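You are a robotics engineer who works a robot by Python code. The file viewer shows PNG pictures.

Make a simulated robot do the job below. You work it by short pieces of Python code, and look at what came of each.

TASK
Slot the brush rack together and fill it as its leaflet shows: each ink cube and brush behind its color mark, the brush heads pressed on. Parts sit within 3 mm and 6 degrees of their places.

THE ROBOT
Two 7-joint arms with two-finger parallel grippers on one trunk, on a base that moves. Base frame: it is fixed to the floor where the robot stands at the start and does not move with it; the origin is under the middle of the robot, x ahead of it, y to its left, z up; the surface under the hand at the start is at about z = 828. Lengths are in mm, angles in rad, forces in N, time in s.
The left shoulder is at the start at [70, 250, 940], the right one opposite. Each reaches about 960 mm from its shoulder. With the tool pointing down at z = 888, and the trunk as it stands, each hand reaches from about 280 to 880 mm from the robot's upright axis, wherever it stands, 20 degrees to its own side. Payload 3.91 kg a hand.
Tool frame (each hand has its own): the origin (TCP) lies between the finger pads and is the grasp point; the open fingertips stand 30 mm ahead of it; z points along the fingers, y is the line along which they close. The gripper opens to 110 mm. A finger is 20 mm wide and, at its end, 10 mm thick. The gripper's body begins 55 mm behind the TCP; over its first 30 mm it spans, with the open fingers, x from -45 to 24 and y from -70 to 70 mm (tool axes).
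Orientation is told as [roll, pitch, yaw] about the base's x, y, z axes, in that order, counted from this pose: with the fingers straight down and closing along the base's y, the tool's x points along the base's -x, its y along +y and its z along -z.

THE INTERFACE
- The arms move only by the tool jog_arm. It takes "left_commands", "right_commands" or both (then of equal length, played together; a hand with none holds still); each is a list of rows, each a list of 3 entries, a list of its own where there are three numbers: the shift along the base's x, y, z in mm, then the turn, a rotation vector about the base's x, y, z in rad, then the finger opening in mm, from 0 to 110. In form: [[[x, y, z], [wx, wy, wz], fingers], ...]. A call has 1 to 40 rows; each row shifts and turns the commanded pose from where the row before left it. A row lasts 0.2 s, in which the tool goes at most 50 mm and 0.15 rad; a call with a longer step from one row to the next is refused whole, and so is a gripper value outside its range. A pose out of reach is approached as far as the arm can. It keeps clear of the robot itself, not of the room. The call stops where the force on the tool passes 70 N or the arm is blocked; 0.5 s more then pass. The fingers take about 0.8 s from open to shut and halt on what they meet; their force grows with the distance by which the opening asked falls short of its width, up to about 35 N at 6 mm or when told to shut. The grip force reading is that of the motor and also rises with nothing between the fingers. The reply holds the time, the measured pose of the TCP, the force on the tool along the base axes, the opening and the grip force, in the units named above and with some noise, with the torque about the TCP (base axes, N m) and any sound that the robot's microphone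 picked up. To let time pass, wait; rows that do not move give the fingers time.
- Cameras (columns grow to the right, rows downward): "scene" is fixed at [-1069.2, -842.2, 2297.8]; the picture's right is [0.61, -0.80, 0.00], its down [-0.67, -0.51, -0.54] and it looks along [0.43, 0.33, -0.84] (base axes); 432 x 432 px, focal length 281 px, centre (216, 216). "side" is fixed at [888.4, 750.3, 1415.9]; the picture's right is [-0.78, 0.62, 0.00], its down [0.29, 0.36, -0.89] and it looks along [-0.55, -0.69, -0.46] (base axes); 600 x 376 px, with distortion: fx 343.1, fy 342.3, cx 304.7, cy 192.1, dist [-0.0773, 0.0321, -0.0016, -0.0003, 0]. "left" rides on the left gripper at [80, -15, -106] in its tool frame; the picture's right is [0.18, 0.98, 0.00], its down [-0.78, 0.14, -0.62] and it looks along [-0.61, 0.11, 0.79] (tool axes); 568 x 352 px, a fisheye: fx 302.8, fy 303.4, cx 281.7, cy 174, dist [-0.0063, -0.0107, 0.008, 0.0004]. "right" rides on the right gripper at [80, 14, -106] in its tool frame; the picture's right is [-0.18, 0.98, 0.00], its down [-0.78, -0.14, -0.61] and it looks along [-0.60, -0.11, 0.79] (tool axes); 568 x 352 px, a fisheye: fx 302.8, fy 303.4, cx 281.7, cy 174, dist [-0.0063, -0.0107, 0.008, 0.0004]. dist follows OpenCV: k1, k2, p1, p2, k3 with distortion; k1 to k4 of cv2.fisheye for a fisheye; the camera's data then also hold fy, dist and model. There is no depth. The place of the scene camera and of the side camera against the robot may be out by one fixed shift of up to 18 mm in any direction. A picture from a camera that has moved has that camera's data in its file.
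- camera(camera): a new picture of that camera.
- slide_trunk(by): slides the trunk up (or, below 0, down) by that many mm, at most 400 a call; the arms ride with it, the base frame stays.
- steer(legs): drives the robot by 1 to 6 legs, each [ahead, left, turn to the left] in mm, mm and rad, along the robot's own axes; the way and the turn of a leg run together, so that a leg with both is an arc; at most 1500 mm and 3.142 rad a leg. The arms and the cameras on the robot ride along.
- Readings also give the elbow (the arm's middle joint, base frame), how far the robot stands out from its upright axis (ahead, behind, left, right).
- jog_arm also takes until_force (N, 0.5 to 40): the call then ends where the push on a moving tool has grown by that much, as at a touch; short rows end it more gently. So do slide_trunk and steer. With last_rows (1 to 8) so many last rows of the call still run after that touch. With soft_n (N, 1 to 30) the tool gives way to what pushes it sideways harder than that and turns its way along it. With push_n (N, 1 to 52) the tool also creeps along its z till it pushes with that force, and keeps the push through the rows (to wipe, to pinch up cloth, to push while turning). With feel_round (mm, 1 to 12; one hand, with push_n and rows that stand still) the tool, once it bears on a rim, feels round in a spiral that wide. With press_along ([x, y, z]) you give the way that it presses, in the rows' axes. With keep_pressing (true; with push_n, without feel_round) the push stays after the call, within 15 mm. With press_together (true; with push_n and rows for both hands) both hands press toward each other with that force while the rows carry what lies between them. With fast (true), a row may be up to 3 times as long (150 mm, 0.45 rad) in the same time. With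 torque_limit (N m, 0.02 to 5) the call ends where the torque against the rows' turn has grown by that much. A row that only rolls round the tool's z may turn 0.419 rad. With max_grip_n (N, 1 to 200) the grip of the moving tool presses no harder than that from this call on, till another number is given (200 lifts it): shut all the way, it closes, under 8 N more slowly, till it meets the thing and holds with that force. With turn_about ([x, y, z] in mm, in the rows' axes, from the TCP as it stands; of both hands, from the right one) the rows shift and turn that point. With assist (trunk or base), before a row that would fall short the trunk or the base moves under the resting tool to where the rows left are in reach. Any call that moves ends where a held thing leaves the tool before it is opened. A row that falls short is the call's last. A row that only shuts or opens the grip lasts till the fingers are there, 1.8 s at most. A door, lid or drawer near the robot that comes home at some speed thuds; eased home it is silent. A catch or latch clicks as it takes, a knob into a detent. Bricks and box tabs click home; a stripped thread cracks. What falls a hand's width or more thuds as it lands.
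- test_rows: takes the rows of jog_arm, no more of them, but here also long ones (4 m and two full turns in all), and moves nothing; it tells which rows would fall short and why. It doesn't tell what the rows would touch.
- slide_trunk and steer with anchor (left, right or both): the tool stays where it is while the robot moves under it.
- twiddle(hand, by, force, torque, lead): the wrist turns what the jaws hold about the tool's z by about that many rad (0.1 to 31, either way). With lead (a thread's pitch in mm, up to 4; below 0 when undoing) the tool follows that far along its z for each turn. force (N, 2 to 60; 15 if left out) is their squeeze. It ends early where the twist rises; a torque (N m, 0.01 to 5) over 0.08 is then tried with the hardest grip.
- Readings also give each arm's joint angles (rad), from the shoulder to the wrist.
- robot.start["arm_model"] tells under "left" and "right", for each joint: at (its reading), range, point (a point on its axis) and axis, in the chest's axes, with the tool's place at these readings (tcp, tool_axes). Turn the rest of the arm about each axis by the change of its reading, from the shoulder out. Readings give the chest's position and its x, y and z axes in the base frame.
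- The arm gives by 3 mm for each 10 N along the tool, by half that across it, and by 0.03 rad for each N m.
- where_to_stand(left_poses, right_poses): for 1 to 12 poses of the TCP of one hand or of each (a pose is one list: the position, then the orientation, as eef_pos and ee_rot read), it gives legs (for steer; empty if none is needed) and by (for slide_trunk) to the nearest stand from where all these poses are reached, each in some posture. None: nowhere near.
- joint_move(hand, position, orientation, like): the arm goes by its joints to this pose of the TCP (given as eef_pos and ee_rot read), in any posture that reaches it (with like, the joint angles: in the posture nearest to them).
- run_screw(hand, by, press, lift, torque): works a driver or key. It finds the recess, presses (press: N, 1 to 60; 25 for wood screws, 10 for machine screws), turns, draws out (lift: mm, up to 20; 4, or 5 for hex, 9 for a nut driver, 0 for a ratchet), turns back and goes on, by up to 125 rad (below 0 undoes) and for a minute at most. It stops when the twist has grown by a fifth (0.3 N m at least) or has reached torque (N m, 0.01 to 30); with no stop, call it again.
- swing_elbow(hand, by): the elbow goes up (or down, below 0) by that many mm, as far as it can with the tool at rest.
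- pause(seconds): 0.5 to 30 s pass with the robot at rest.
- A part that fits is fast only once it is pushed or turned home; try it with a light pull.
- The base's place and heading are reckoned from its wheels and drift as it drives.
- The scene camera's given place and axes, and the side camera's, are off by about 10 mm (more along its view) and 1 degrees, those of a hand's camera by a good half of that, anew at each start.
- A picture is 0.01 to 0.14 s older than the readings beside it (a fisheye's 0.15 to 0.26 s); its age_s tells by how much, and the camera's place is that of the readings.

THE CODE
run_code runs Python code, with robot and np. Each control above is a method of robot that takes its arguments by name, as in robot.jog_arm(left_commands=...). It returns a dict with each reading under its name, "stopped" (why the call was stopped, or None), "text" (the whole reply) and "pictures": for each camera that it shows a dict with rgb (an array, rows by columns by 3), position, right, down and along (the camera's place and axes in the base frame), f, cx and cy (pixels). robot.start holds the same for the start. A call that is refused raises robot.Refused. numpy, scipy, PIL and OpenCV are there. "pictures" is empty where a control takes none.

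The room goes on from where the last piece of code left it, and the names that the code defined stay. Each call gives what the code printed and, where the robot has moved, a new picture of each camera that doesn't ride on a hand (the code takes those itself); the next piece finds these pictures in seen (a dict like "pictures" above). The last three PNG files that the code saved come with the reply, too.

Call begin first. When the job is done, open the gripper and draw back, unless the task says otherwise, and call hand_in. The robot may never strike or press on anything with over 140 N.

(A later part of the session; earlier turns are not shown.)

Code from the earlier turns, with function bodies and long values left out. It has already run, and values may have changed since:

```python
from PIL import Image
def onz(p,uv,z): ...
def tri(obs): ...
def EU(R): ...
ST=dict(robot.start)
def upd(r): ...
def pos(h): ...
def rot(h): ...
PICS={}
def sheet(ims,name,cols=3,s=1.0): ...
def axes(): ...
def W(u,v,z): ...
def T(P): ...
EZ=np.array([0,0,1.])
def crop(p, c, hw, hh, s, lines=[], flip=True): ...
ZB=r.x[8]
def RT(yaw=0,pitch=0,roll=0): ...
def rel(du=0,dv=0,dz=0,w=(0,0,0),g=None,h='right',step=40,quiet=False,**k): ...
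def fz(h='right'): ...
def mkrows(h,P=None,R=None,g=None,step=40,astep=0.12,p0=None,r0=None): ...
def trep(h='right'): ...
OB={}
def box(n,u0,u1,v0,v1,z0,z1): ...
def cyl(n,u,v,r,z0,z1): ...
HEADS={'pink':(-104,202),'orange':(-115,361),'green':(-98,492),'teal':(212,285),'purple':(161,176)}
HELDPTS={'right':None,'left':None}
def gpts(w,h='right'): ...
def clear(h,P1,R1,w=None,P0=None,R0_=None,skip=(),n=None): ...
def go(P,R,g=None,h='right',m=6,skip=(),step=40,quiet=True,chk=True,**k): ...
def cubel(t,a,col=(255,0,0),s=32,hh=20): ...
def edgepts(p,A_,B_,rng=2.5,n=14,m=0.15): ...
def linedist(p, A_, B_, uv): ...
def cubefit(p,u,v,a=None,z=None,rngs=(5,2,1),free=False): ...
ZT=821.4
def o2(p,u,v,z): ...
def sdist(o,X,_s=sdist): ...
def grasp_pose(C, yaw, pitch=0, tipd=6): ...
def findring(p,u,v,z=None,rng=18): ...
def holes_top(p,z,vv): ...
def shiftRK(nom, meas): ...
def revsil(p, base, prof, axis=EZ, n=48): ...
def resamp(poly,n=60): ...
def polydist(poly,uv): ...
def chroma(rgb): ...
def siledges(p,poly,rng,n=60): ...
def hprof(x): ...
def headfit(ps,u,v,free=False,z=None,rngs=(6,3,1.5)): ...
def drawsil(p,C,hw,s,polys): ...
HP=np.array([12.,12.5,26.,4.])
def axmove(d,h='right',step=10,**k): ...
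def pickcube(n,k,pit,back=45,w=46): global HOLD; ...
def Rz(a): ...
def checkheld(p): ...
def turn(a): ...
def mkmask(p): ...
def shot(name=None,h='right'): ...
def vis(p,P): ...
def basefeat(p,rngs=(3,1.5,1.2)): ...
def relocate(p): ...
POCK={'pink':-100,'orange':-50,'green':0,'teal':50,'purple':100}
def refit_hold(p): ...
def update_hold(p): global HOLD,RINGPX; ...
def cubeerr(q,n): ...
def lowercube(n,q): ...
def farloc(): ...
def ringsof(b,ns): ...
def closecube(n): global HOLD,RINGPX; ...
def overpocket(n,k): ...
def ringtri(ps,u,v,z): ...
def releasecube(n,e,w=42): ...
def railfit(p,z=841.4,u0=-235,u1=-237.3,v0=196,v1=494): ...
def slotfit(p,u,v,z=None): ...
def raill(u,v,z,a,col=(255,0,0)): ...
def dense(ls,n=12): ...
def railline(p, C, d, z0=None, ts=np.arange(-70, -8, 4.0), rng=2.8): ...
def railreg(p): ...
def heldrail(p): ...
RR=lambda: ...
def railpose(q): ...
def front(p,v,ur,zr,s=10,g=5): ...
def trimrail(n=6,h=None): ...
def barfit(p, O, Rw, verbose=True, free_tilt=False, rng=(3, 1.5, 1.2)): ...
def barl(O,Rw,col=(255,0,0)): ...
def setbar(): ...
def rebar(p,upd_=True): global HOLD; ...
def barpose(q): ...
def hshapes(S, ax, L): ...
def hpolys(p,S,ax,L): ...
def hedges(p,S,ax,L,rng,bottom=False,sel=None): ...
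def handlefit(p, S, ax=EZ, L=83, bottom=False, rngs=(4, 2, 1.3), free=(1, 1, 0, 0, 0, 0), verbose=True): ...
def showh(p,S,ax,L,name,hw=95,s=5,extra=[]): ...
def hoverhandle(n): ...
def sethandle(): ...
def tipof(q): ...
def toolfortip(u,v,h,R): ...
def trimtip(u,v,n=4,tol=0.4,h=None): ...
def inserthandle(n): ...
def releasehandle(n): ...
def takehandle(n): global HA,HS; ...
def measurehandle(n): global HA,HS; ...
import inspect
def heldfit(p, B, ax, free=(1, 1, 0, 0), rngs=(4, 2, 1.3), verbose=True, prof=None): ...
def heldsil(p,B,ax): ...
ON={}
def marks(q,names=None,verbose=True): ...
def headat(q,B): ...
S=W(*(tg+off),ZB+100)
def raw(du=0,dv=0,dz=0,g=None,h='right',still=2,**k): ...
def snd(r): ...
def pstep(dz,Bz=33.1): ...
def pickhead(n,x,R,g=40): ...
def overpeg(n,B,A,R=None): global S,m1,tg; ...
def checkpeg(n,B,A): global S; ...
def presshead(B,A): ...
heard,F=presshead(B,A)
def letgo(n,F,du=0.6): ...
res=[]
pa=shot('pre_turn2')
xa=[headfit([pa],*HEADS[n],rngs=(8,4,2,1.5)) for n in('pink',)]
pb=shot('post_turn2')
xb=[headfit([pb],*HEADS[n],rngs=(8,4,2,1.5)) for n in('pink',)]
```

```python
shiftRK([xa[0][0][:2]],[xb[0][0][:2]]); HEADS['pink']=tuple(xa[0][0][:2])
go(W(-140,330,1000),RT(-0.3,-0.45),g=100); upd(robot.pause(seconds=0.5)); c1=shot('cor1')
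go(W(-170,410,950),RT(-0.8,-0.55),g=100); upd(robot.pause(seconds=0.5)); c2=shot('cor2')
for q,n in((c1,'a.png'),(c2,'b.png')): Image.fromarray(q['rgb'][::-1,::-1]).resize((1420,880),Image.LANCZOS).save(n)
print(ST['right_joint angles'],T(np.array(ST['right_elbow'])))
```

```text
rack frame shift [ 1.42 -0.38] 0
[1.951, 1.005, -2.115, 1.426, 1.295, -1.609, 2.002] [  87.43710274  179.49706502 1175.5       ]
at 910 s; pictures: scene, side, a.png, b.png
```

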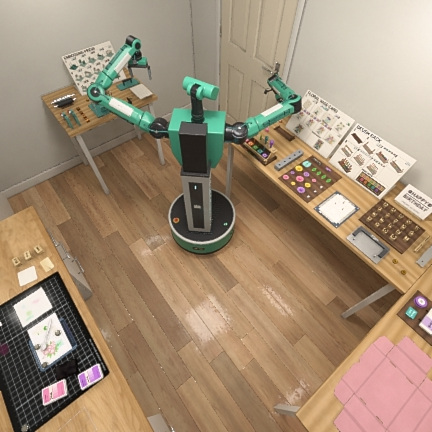

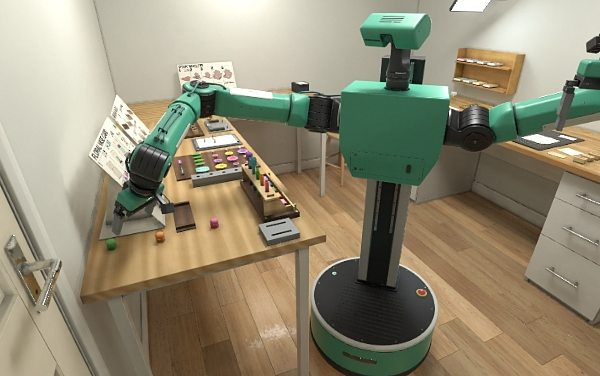

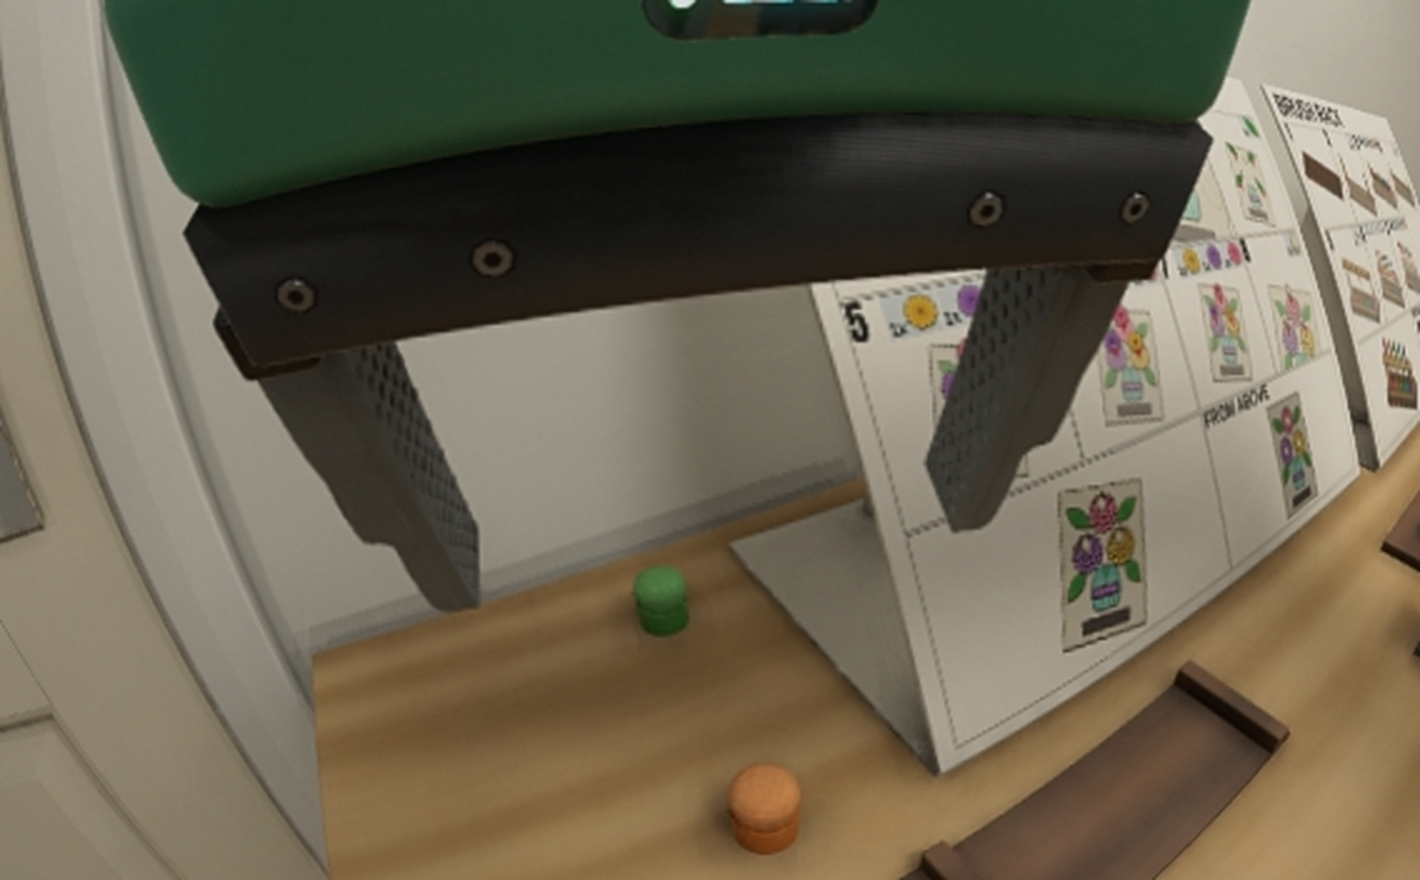

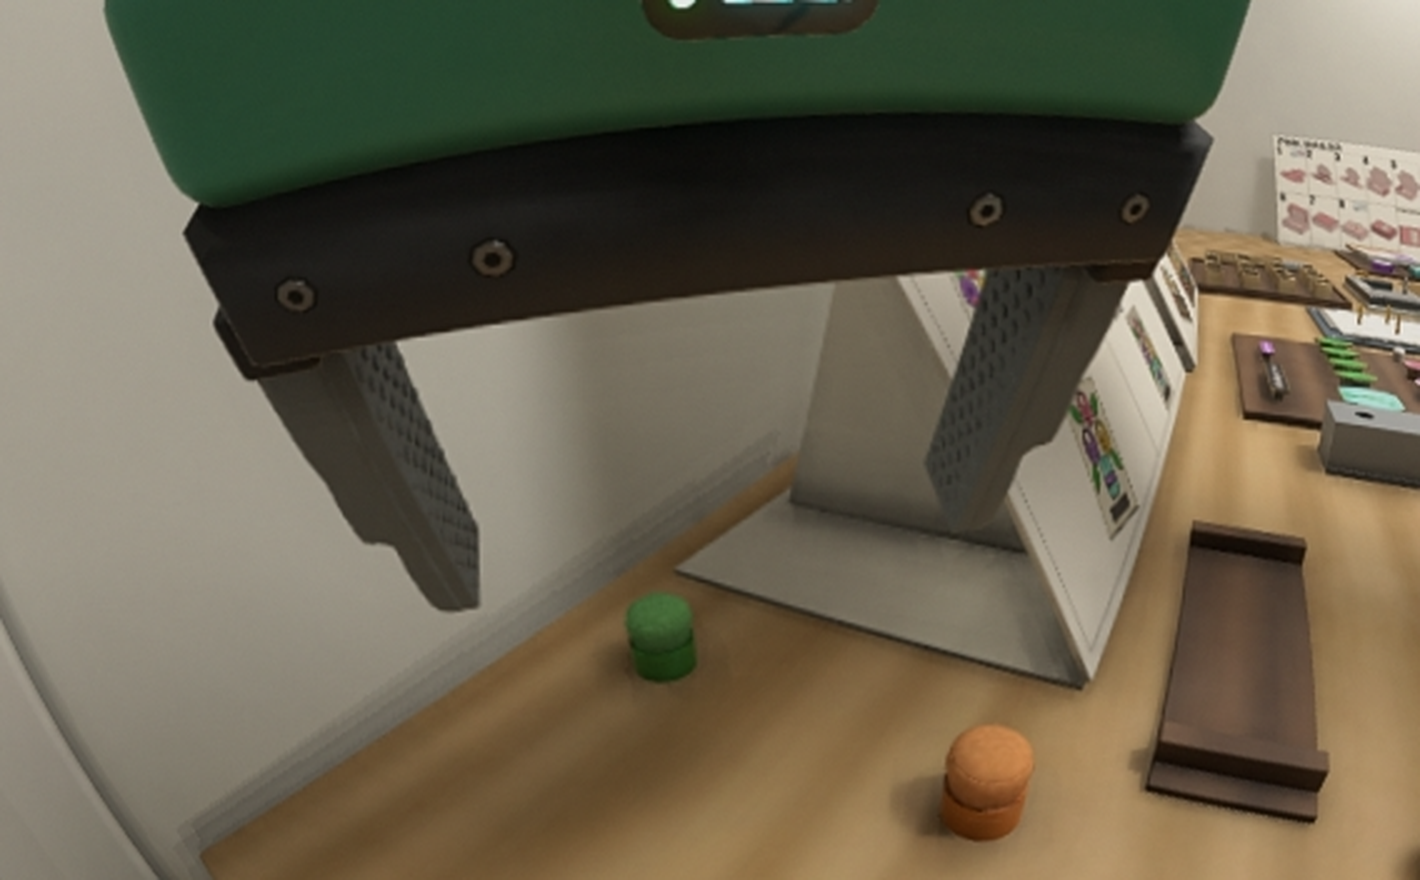

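```python
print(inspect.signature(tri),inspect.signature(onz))
def px(x,y,s=2.5): return np.array([567.5-x/s,351.5-y/s])
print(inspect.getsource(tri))
for n,a,b in [('table corner',(313,654),(200,853)),('leaf bl',(938,772),(1087,685)),('foot',(729,545),(676,570)),('shadow corner',(297,634),(180,830)),('shadow end',(845,460),(778,432)),('strut',(868,505),(791,498))]:
    try: r=tri([c1,c2],[px(*a),px(*b)])
    except Exception as e: print(e); break
    print(n,np.round(T(r[0] if isinstance(r,tuple) else r),1),r[1] if isinstance(r,tuple) else '',np.round(T(onz(c1,px(*a),ZT)),1),np.round(T(onz(c2,px(*b),ZT)),1))
for n in('green','orange'): print(n,headfit([c1],*HEADS[n],rngs=(8,4,2,1.5)),headfit([c2],*HEADS[n],rngs=(8,4,2,1.5)))
L=[([W(-45,349,ZT),W(-45,349+154,1088)],(255,0,0)),([W(-272,545,ZT),W(100,545,ZT)],(0,0,255)),([W(-272,560,ZT),W(100,560,ZT)],(0,255,255))]
sheet([crop(q,(283.5,175.5),284,176,1.6,L) for q in(c1,c2)],'a.png',2)
```

```text
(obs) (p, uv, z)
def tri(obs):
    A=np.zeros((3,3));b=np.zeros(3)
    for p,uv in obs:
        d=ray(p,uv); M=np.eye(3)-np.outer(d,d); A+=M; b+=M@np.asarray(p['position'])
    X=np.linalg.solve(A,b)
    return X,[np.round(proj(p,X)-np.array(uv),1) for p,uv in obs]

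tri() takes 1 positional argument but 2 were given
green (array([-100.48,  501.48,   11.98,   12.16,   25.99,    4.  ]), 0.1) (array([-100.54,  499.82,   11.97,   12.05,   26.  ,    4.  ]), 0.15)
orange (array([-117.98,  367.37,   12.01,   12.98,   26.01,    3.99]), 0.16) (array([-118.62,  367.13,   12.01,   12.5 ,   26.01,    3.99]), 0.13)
at 910 s; pictures: a.png
```

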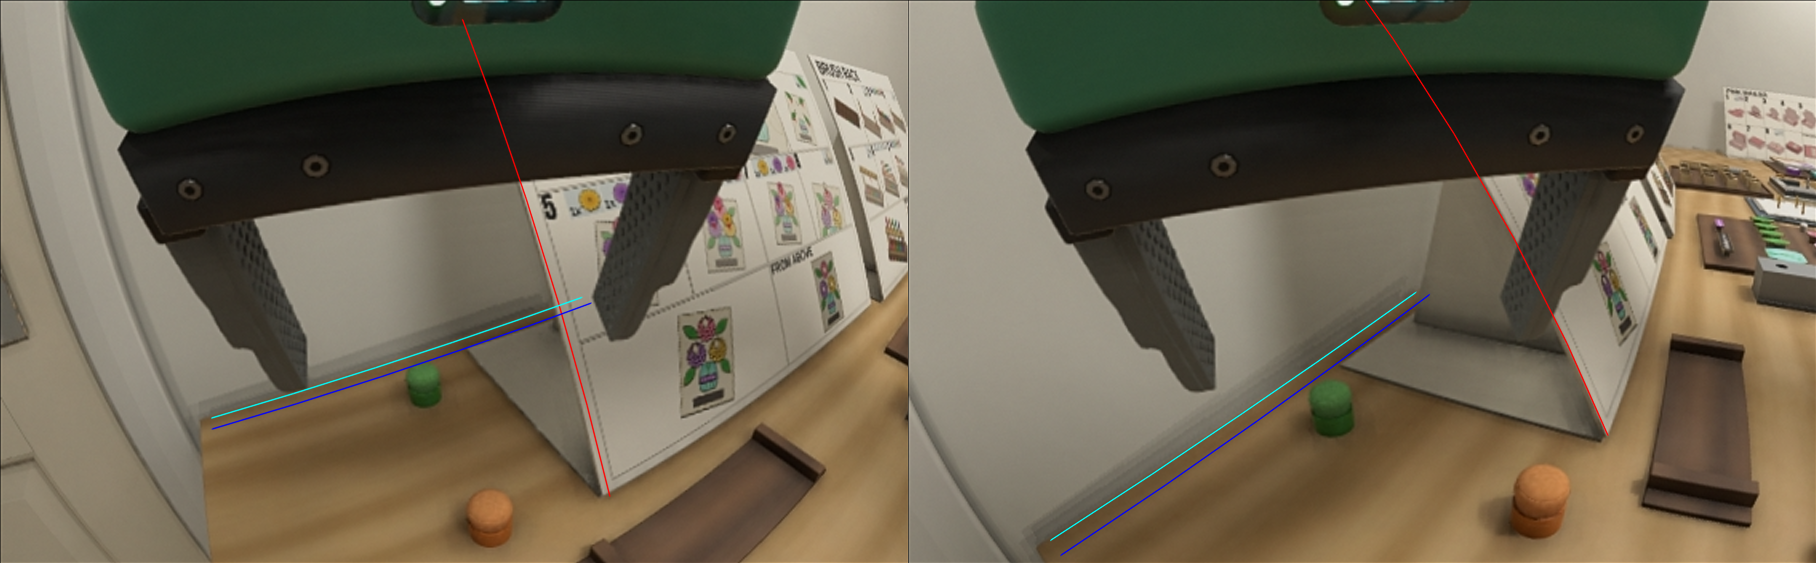

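```python
for n,a,b in [('table corner',(313,654),(200,853)),('leaf bl',(938,772),(1087,685)),('foot',(729,545),(676,570)),('shadow corner',(297,634),(180,830)),('shadow end',(845,460),(778,432))]:
    r=tri([(c1,px(*a)),(c2,px(*b))])
    print(n,np.round(T(r[0]),1),r[1],np.round(T(onz(c1,px(*a),ZT)),1),np.round(T(onz(c2,px(*b),ZT)),1))
HEADS['green']=(-100.5,500.3); HEADS['orange']=(-118.3,367.2)
for n in('green','orange'): cyl('head_'+n,*HEADS[n],12.5,ZT,ZT+27)
box('wall',-2000,2000,562,700,0,2500); box('table',-280,1800,-105,560,700,ZT); box('foot',-52,380,349,545,ZT,ZT+4)
def minc(P,R,w=40,skip=()):
    out={}
    for part,G in gpts(w).items():
        X=T(P+G@R.T)
        for k in('leaf','wall','table','foot','head_orange'):
            out[part+':'+k]=float(sdist(OB[k],X).min())
    return out
for pit in(-0.75,-0.7,-0.6,-0.5):
    s=''
    for yaw in np.arange(-1.3,-0.55,0.1):
        R=RT(yaw,pit); C=W(*HEADS['green'],ZT+16); P=C-R[:,2]*23; c=minc(P,R)
        s+=' %4.1f:%3d/%3d'%(yaw,min(v for k,v in c.items() if 'leaf' in k),min(v for k,v in c.items() if 'wall' in k))
    print(pit,s,'table',round(c['finger:table'],1),round(c['cam:table'],1),round(c['body:table'],1),'orange',round(c['cam:head_orange']))
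```

```text
table corner [-281.   559.   823.9] [array([-0. , -0.1]), array([0.1, 0.2])] [-281.9  562.9  821.4] [-281.2  562.1  821.4]
leaf bl [-51.2 350.9 824.3] [array([ 0., -1.]), array([0.5, 1. ])] [-48.6 353.5 821.4] [-48.8 350.5 821.4]
foot [-45.2 538.2 824.1] [array([-0.1, -0.4]), array([0.2, 0.5])] [-43.1 542.9 821.4] [-42.4 540.5 821.4]
shadow corner [-281.5  547.3  845.6] [array([-0.1, -0.8]), array([0.5, 1.1])] [-291.8  586.   821.4] [-283.3  579.5  821.4]
shadow end [ 16.3 515.5 871. ] [array([0.3, 1.2]), array([-0.7, -1.2])] [ 68.6 589.1 821.4] [133.6 591.  821.4]
-0.75  -1.3: 34/  0 -1.2: 32/  3 -1.1: 29/  8 -1.0: 27/ 13 -0.9: 25/ 19 -0.8: 20/ 25 -0.7: 14/ 32 -0.6:  8/ 34 table 4.1 25.6 56.7 orange 42
-0.7  -1.3: 34/ -1 -1.2: 31/  2 -1.1: 29/  6 -1.0: 27/ 11 -0.9: 23/ 16 -0.8: 17/ 22 -0.7: 11/ 28 -0.6:  5/ 34 table 4.2 33.3 60.2 orange 44
-0.6  -1.3: 34/ -3 -1.2: 31/ -1 -1.1: 28/  2 -1.0: 22/  6 -0.9: 16/ 11 -0.8: 10/ 16 -0.7:  5/ 21 -0.6:  0/ 27 table 4.6 48.3 66.8 orange 49
-0.5  -1.3: 33/ -6 -1.2: 27/ -4 -1.1: 20/ -1 -1.0: 14/  1 -0.9:  9/  5 -0.8:  4/ 10 -0.7:  0/ 15 -0.6: -4/ 20 table 5.1 63.1 72.9 orange 56
at 910 s; pictures: none, as the robot has not moved
```

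```python
Rg=RT(-0.85,-0.7); C=W(*HEADS['green'],ZT+16); Pg=C-Rg[:,2]*23
print(robot.test_rows(right_commands=mkrows('right',Pg,Rg,44))['text'][:200])
rel(g=44,quiet=True)
go(Pg-Rg[:,2]*55,Rg,g=44,step=25); upd(robot.pause(seconds=0.5))
c3=shot('cor3'); x,e=headfit([c3],*HEADS['green']); print(x,e,T(c3['tcp']))
print(headfit([c1,c2,c3],*HEADS['green'],free=True))
print(clear('right',Pg,Rg,44,skip=('head_green',)))
sheet([drawsil(c3,W(x[0],x[1],ZT+13),45,8,[revsil(c3,W(x[0],x[1],ZT),hprof(x[2:]))]),drawsil(c3,W(x[0],x[1],ZT+13),120,3,[])],'a.png',2)
```

```text
every row is in reach
[-100.71  500.43   11.97   11.95   27.15    4.  ] 0.22 [-135.90755731  465.18656925  899.        ]
(array([-101.01,  499.96,   11.47,   11.99,   27.18,    4.23]), 0.23)
[('finger:table', 4.2), ('body:wall', 19.6), ('body:leaf', 20.2), ('finger:foot', 21.9)]
at 914 s; pictures: scene, side, a.png
```

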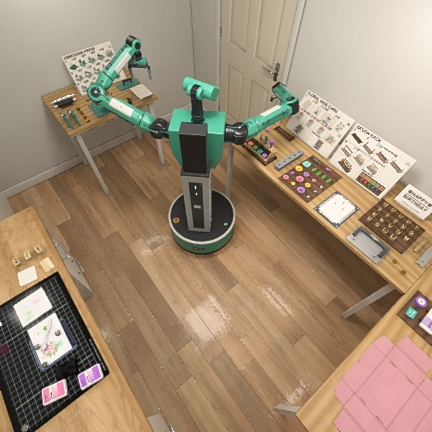

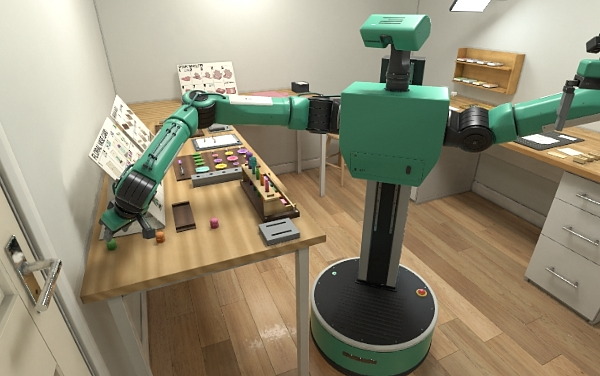

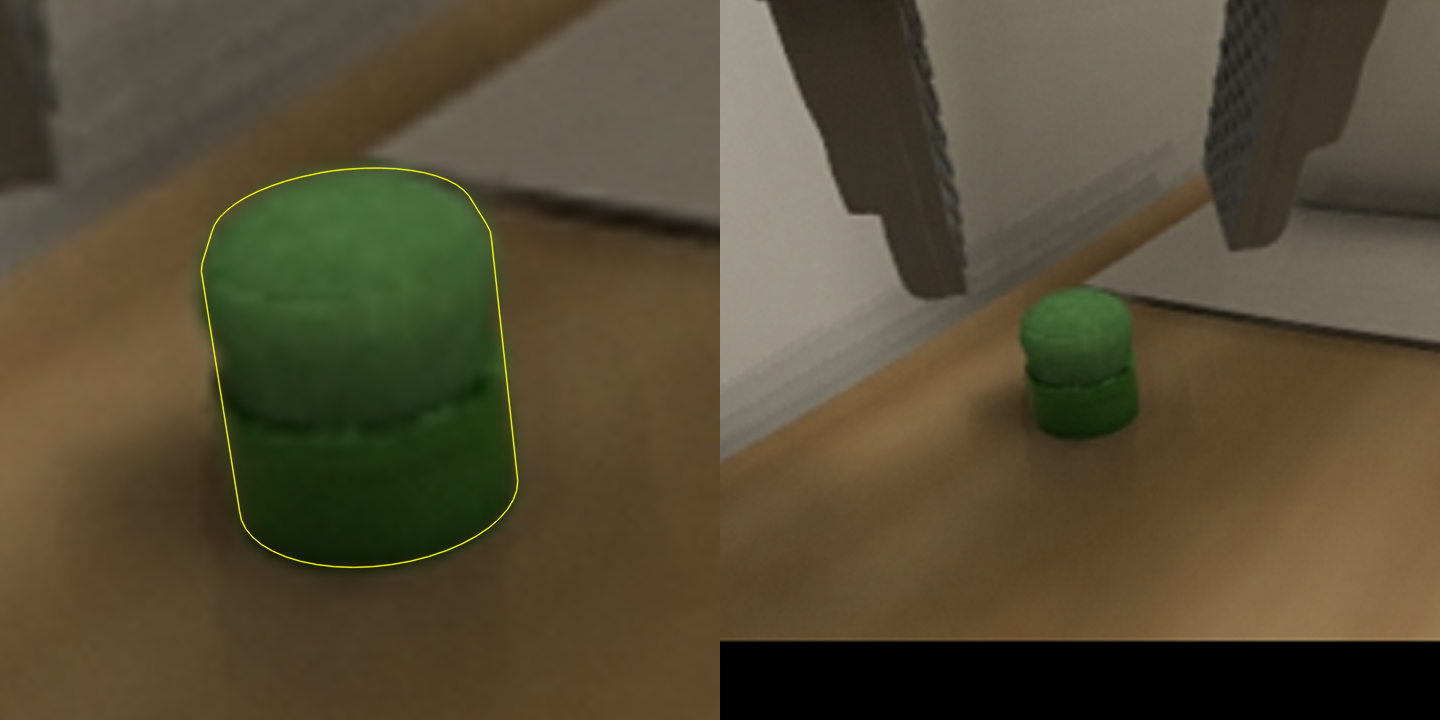

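```python
HEADS['green']=(-100.8,500.3); C=W(*HEADS['green'],ZT+15.2); Pg=C-Rg[:,2]*23
r=go(Pg,Rg,g=44,step=10,m=3,skip=('head_green',),until_force=4); trep(); upd(robot.pause(seconds=0.5))
c4=shot('cor4'); x,e=headfit([c4],*HEADS['green']); print(x,e,T(c4['tcp']),'in tool',c4['R'].T@(W(x[0],x[1],ZT+15)-c4['tcp']),fz())
sheet([drawsil(c4,W(x[0],x[1],ZT+13),60,6,[revsil(c4,W(x[0],x[1],ZT),hprof(x[2:]))]),drawsil(c4,W(x[0],x[1],ZT+13),120,3,[])],'a.png',2)
```

```text
right uvz [-110.9  489.7  855.5] rpy [ 0.001 -0.696 -0.854] F [-0.1 -0.1 -0.7] T [0.01 0.01 0.  ] w 44.0 gf 0.0 stop None
[-101.55  499.52   11.7    11.59   27.03    4.  ] 0.15 [-110.97597603  489.57890934  855.5       ] in tool [ 1.780429    1.27767613 23.40260507] [-0.2  0.2 -0.2]
at 918 s; pictures: scene, side, a.png
```

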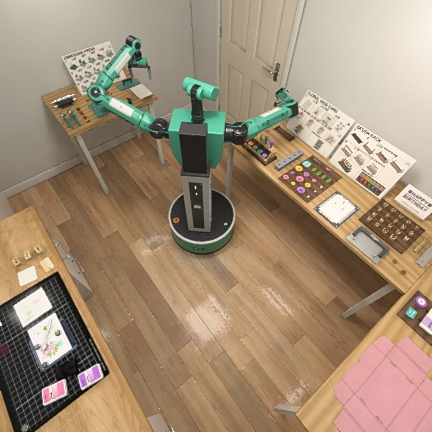

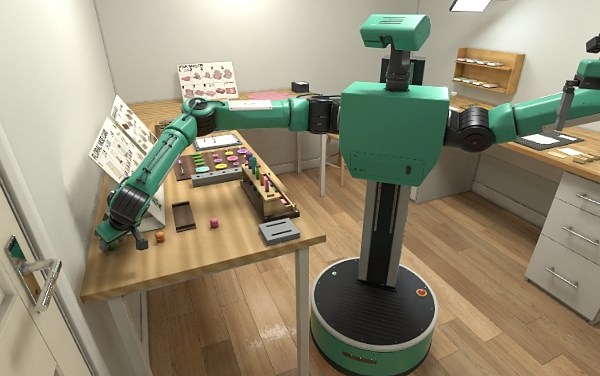

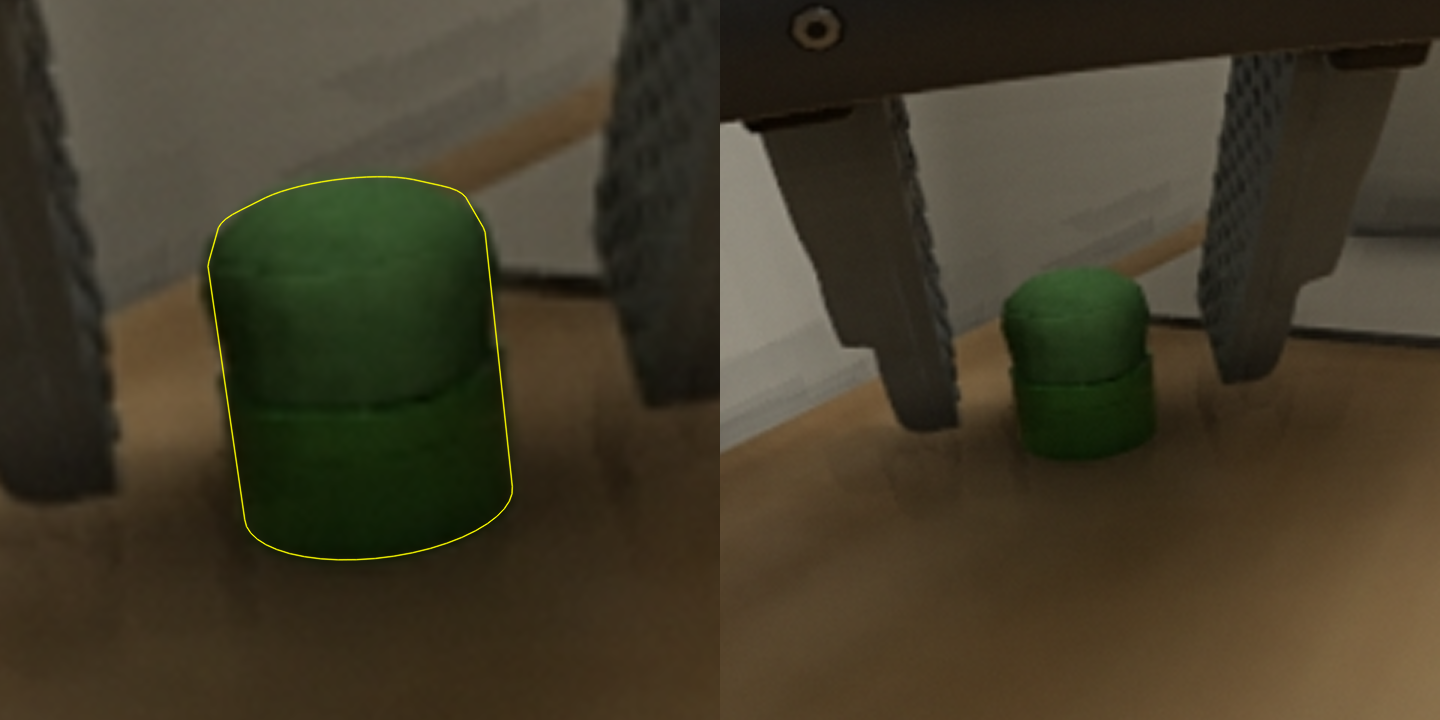

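```python
hd=Rg[:,2]*[1,1,0]; hd/=np.linalg.norm(hd); d=Rg[:,1]*1.0+hd*2.0+EZ*(-1.0); U,V=axes()
rel(d@U,d@V,d[2],until_force=4)
rel(g=0); print(fz())
c5=shot('cor5'); B0=c5['R'].T@(W(x[0],x[1],ZT)-c5['tcp']); A=c5['R'].T@EZ; print(B0,A)
HP0=HP.copy() if hasattr(HP,'copy') else list(HP); PROF2=[(11.9,0),(11.9,13),(11.9,22),(10.6,25),(7,27),(2,27.8)]
B,A=heldfit(c5,B0,A,prof=PROF2)
HELDPTS['right']=np.array([B+A*h+12.5*(np.cos(a)*np.array([0,1.,0])+np.sin(a)*np.cross(A,[0,1.,0])) for h in np.linspace(0,28,5) for a in np.arange(12)*np.pi/6]); del OB['head_green']
rel(dz=8,step=5); upd(robot.pause(seconds=0.5)); c6=shot('cor6'); heldfit(c6,B,A,prof=PROF2)
def heldsil2(p,B,ax): return revsil(p,p['tcp']+p['R']@B,PROF2,p['R']@ax)
sheet([drawsil(q,q['tcp']+q['R']@(B+13*A),60,6,[heldsil2(q,B,A)]) for q in(c5,c6)],'b.png',2)
```

```text
right uvz [-110.3  491.2  854. ] rpy [ 0.001 -0.696 -0.854] F [ 0.4  0.1 -0.9] T [ 0.02  0.05 -0.02] w 44.0 gf 0.1 stop None
right uvz [-110.8  492.7  853.8] rpy [ 0.    -0.696 -0.854] F [0.5 0.4 0.4] T [-0.03  0.02 -0.01] w 23.8 gf 35.1 stop None
[-0.2 -0.3  0. ]
[11.97961237 -0.82093112 32.08081657] [-0.64115317  0.         -0.76741293]
held [-0.464  1.393] B [11.52  0.57 32.08] med 0.16
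right uvz [-110.3  492.6  861.9] rpy [ 0.    -0.694 -0.854] F [ 0.7  0.1 -0.5] T [0.03 0.01 0.01] w 23.7 gf 35.9 stop None
held [ 0.036 -0.068] B [11.55  0.5  32.08] med 0.21
at 922 s; pictures: scene, side, b.png
```

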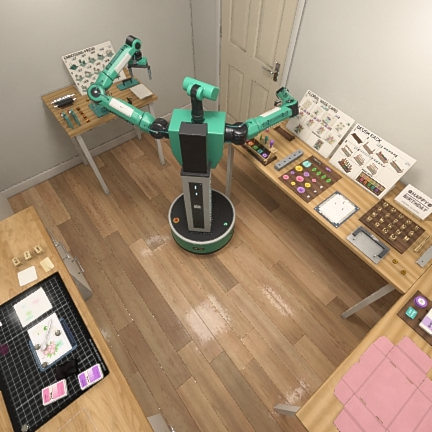

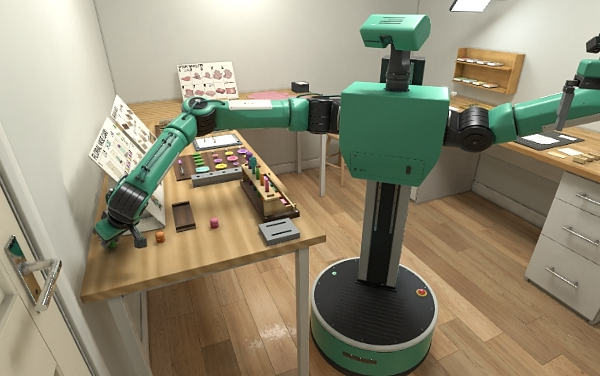

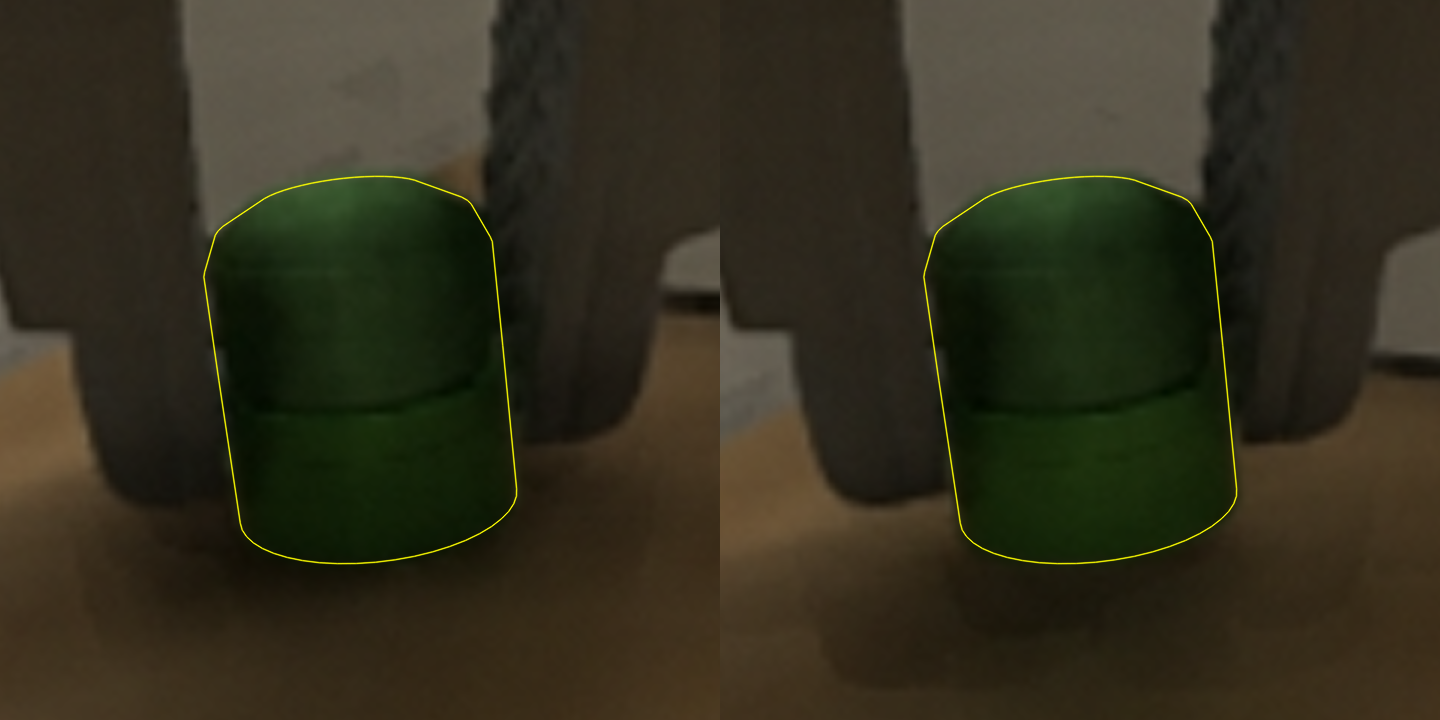

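```python
Pd=W(-190,425,ZT)-Rg@B
go(pos('right')-Rg[:,2]*25,Rg,step=12,m=3)
go(Pd+EZ*25,Rg,step=20,m=3); go(Pd+EZ*7,Rg,step=10,m=3); upd(robot.pause(seconds=0.5))
c7=shot('cor7'); heldfit(c7,B,A,prof=PROF2)
r=rel(dz=-11,step=1.5,until_force=2.5); print(fz(),'bottom',headat(dict(tcp=pos('right'),R=rot('right')),B)-[0,0,ZT])
c8=shot('cor8'); heldfit(c8,B,A,prof=PROF2)
sheet([drawsil(q,q['tcp']+q['R']@(B+13*A),60,6,[heldsil2(q,B,A)]) for q in(c7,c8)],'b.png',2)
```

```text
held [-0.034 -0.151] B [11.48  0.42 32.08] med 0.13
right uvz [-198.8  416.7  852.8] rpy [ 0.003 -0.703 -0.854] F [-0.7  0.8  0. ] T [ 0.    0.03 -0.01] w 23.8 gf 34.9 stop stopped in row 8 (right hand): the force on the tool changed by as much as was asked; the 
[ 0.1 -0.2  0.3] bottom [-190.13339979  425.12105219   -0.5181066 ]
held [-0.075 -0.157] B [11.44  0.41 32.08] med 0.13
at 929 s; pictures: scene, side, b.png
```

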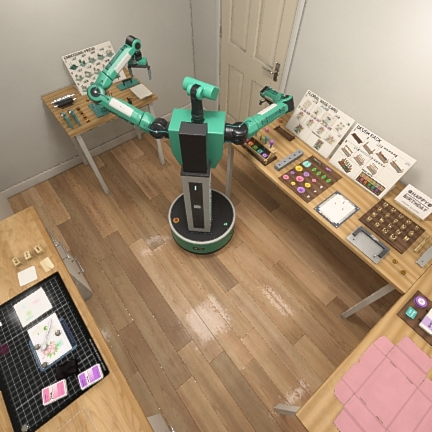

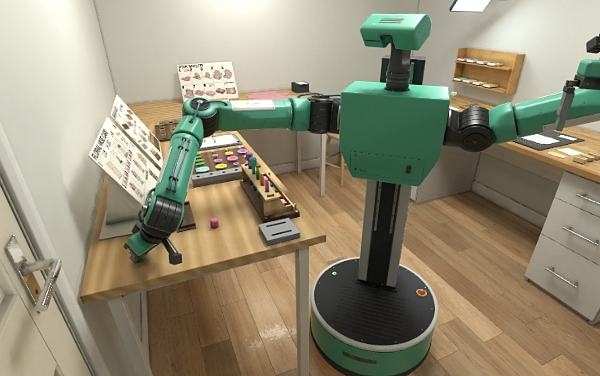

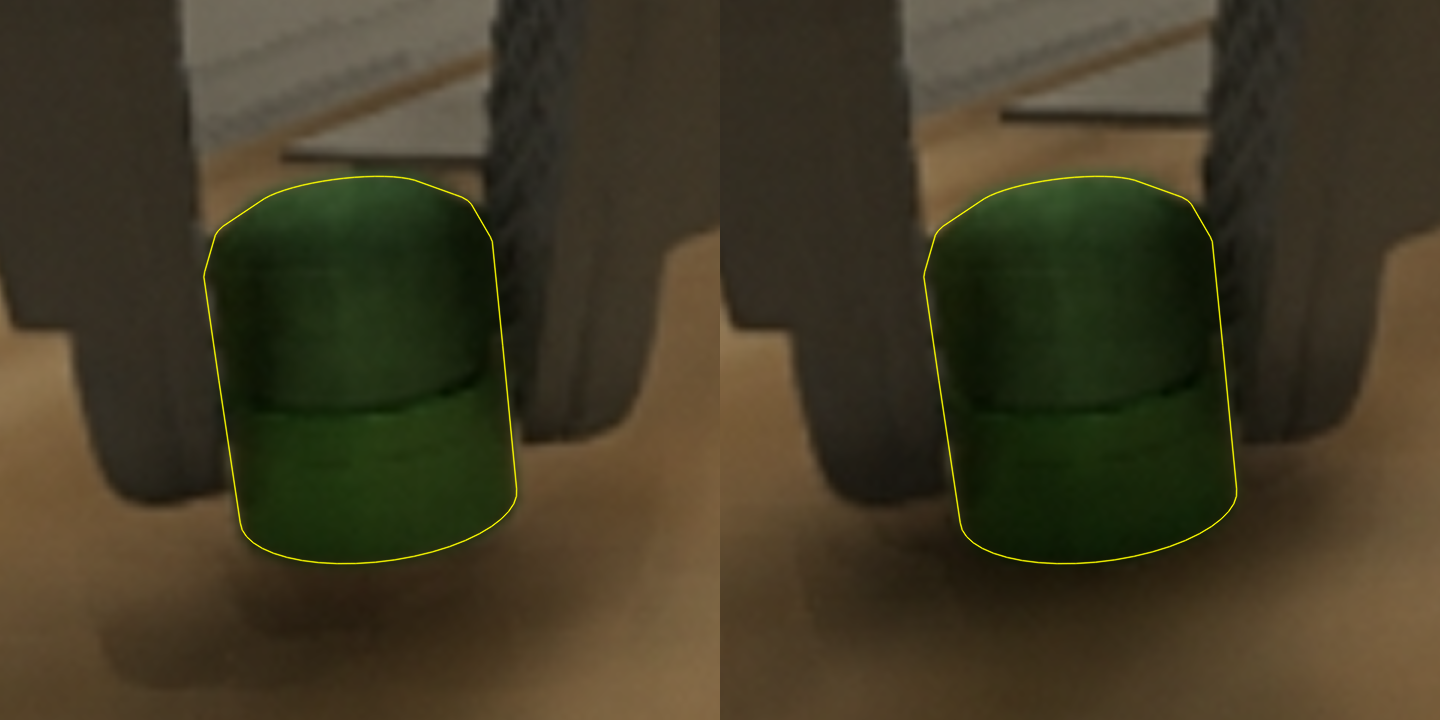

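```python
rel(g=44); HELDPTS['right']=None; upd(robot.pause(seconds=0.5))
rel(dz=45,step=12); HEADS['green']=(-190.1,425.1); cyl('head_green',*HEADS['green'],12.5,ZT,ZT+28)
go(W(-195,420,930),RT(-0.4,-0.3)); go(W(-190,427,920),RT(0,0)); upd(robot.pause(seconds=0.5))
p=shot('hg1'); x,e=headfit([p],*HEADS['green'],rngs=(8,4,2,1.5)); print(x,e)
sheet([drawsil(p,W(x[0],x[1],ZT+13),45,8,[revsil(p,W(x[0],x[1],ZT),hprof(x[2:]))]),drawsil(p,W(x[0],x[1],ZT+13),120,3,[])],'a.png',2)
print(clear('right',W(x[0],x[1],ZT+33),RT(0,0),44,skip=('head_green',)))
```

```text
right uvz [-198.7  416.9  853. ] rpy [-0.003 -0.699 -0.849] F [ 0.8 -0.1 -0.4] T [-0.01  0.04 -0.01] w 43.8 gf 0.0 stop None
right uvz [-197.4  415.1  897.7] rpy [-0.003 -0.699 -0.849] F [ 0.2 -0.3 -1. ] T [ 0.01 -0.04  0.04] w 43.8 gf 0.1 stop None
[-189.18  424.81   11.99   12.33   26.      4.  ] 0.1
[('finger:table', 3.0), ('body:leaf', 71.2), ('finger:leaf', 104.2), ('cam:leaf', 133.1)]
at 936 s; pictures: scene, side, a.png
```

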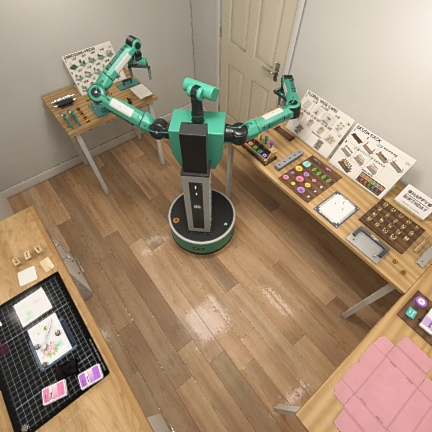

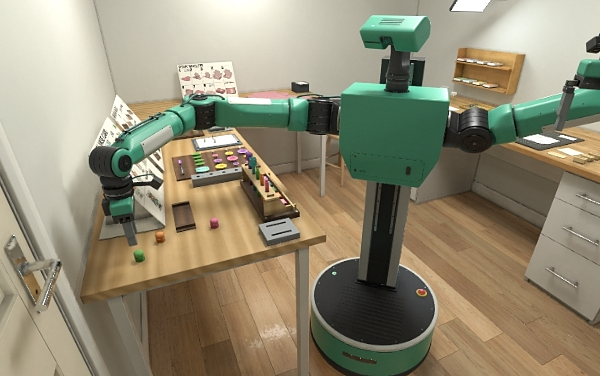

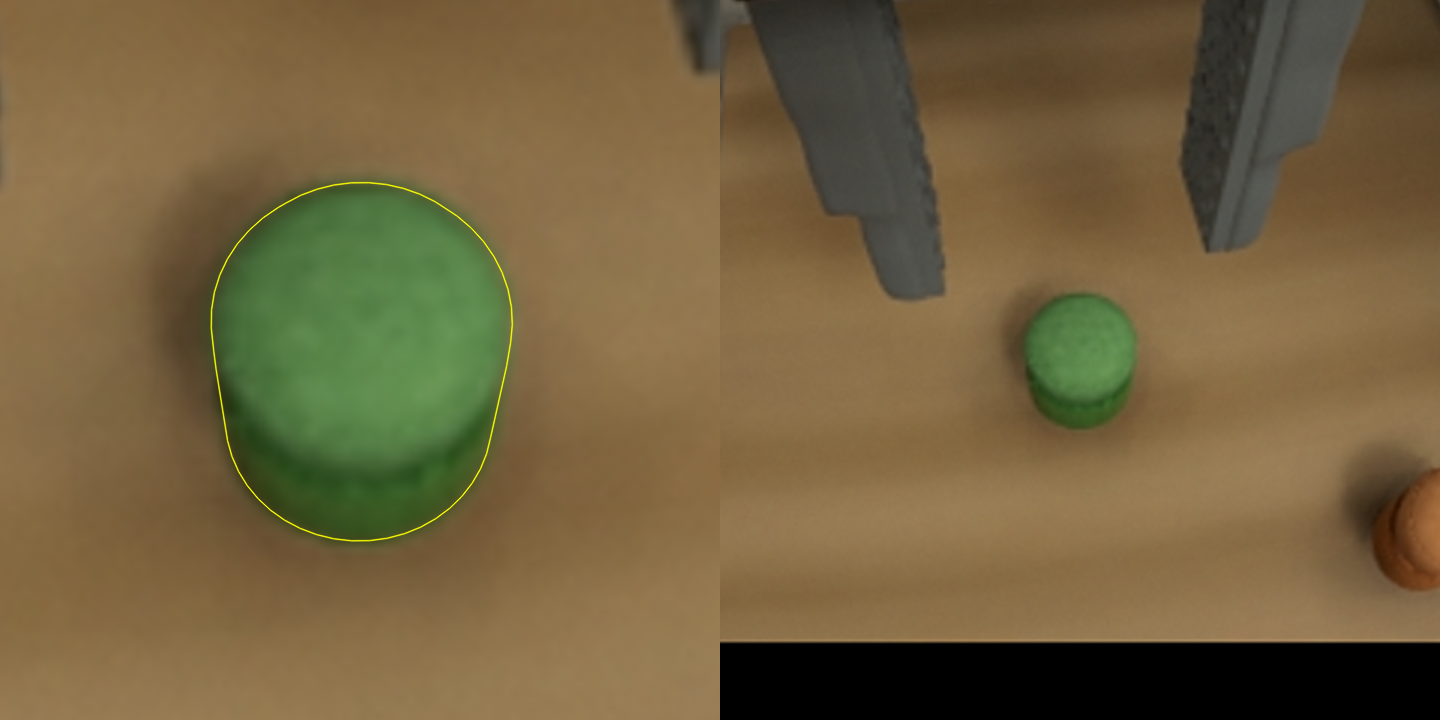

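```python
B,A=pickhead('green',x,RT(0,0))
```

```text
[-188.73  423.81   12.     12.3    26.      4.  ] 0.11 [-190.00601117  422.92740114  888.5       ]
right uvz [-185.8  423.9  853.5] rpy [-0.003  0.003  0.006] F [ 0.3 -0.3  0.9] T [ 0.01 -0.02 -0.04] w 39.7 gf 0.0 stop None
right uvz [-187.2  425.7  855.5] rpy [-0.003  0.004 -0.003] F [ 0.7 -0.7  1.1] T [ 0.    0.03 -0.02] w 24.2 gf 35.4 stop None
[0.1 0.5 0.7]
[ 1.67523669  1.51606661 34.10257905]
held [-1.905 -1.178] B [-0.23  0.34 34.1 ] med 0.11
held [-1.482 -1.126 -0.675] B [ 0.19  0.39 33.43] med 0.09
right uvz [-187.5  424.8  899.3] rpy [-0.003  0.004 -0.003] F [-0.3 -0.7 -0.9] T [ 0.01  0.01 -0.01] w 24.2 gf 35.4 stop None
held [0.011 0.006] B [-0.22  0.34 34.1 ] med 0.1
at 944 s; pictures: scene, side, b.png
```

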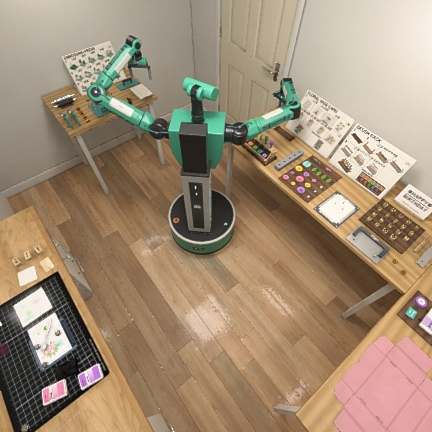

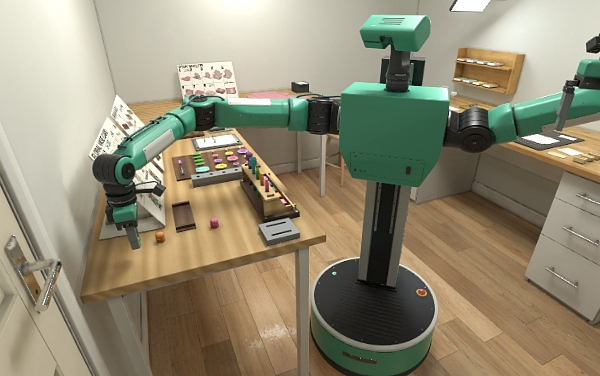

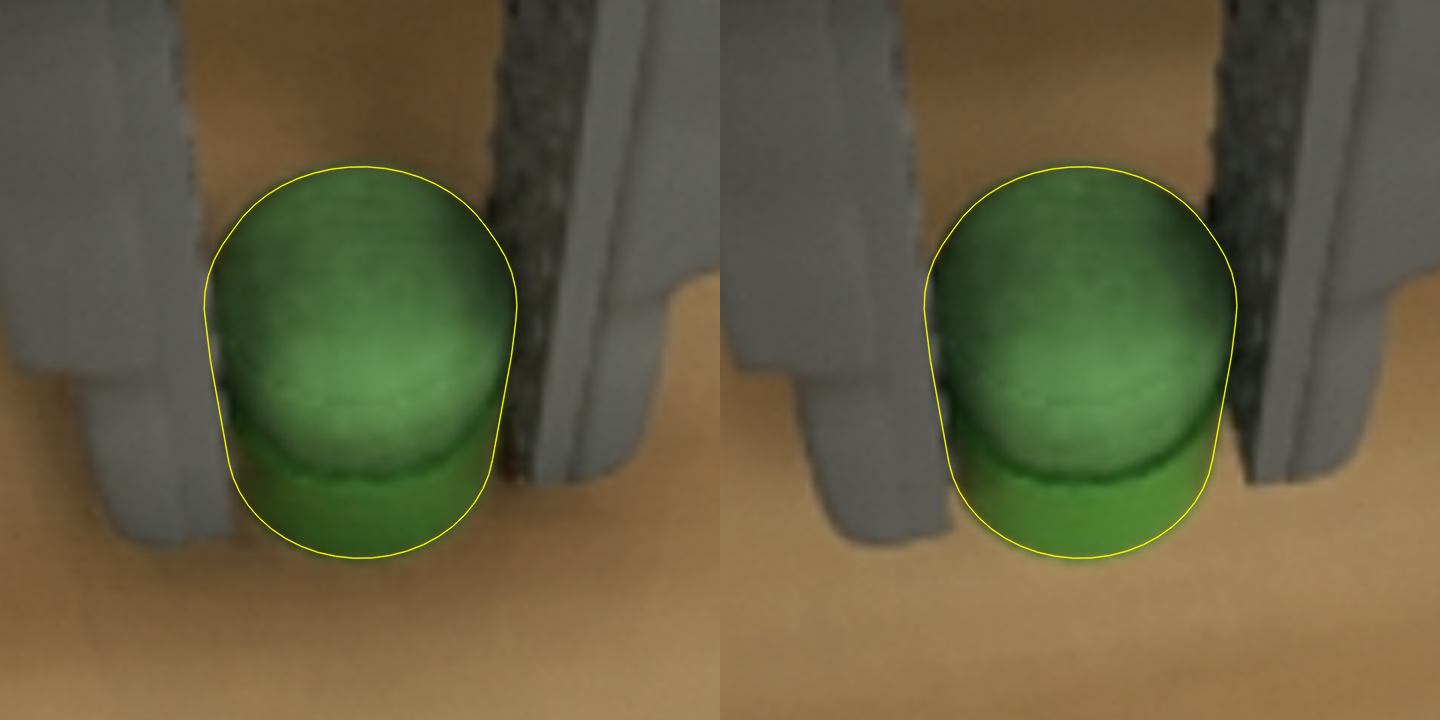

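```python
B=np.array([0.27,0.38,33.3])
go(W(-170,380,1000),RT(0,0),step=25); go(W(-30,190,1030),RT(0,0),step=30)
turn(-0.42)
go(W(-10,10,1030),RT(0,0),step=25); upd(robot.pause(seconds=0.5))
p=shot('loc7'); heldfit(p,B,A); relocate(p)
Image.fromarray(p['rgb'][::-1,::-1]).resize((1136,704),Image.LANCZOS).save('r.png')
for P in (W(0,28,972),W(-50,28,972),W(-118,367,854)): print(robot.test_rows(right_commands=mkrows('right',P,RT(0,0)))['text'][:150])
```

```text
[-63.3, 30.7, 0.133] None
right uvz [ -28.2  189.  1030. ] rpy [ 0.003 -0.001 -0.004] F [ 0.5 -0.7 -0.2] T [-0.01  0.02 -0.01] w 24.2 gf 34.7 stop None
held [0.131 0.001] B [ 0.4   0.38 33.3 ] med 0.17
[('r_purple', [-1.2, 1.0]), ('r_teal', [-1.2, 1.0]), ('r_orange', [-1.2, 1.2]), ('r_pink', [-1.4, 1.2]), ('r_green', [-1.2, 1.1])]
rack frame shift [-1.21  1.08] -0.0013
every row is in reach
every row is in reach
every row is in reach
at 954 s; pictures: scene, side, r.png
```

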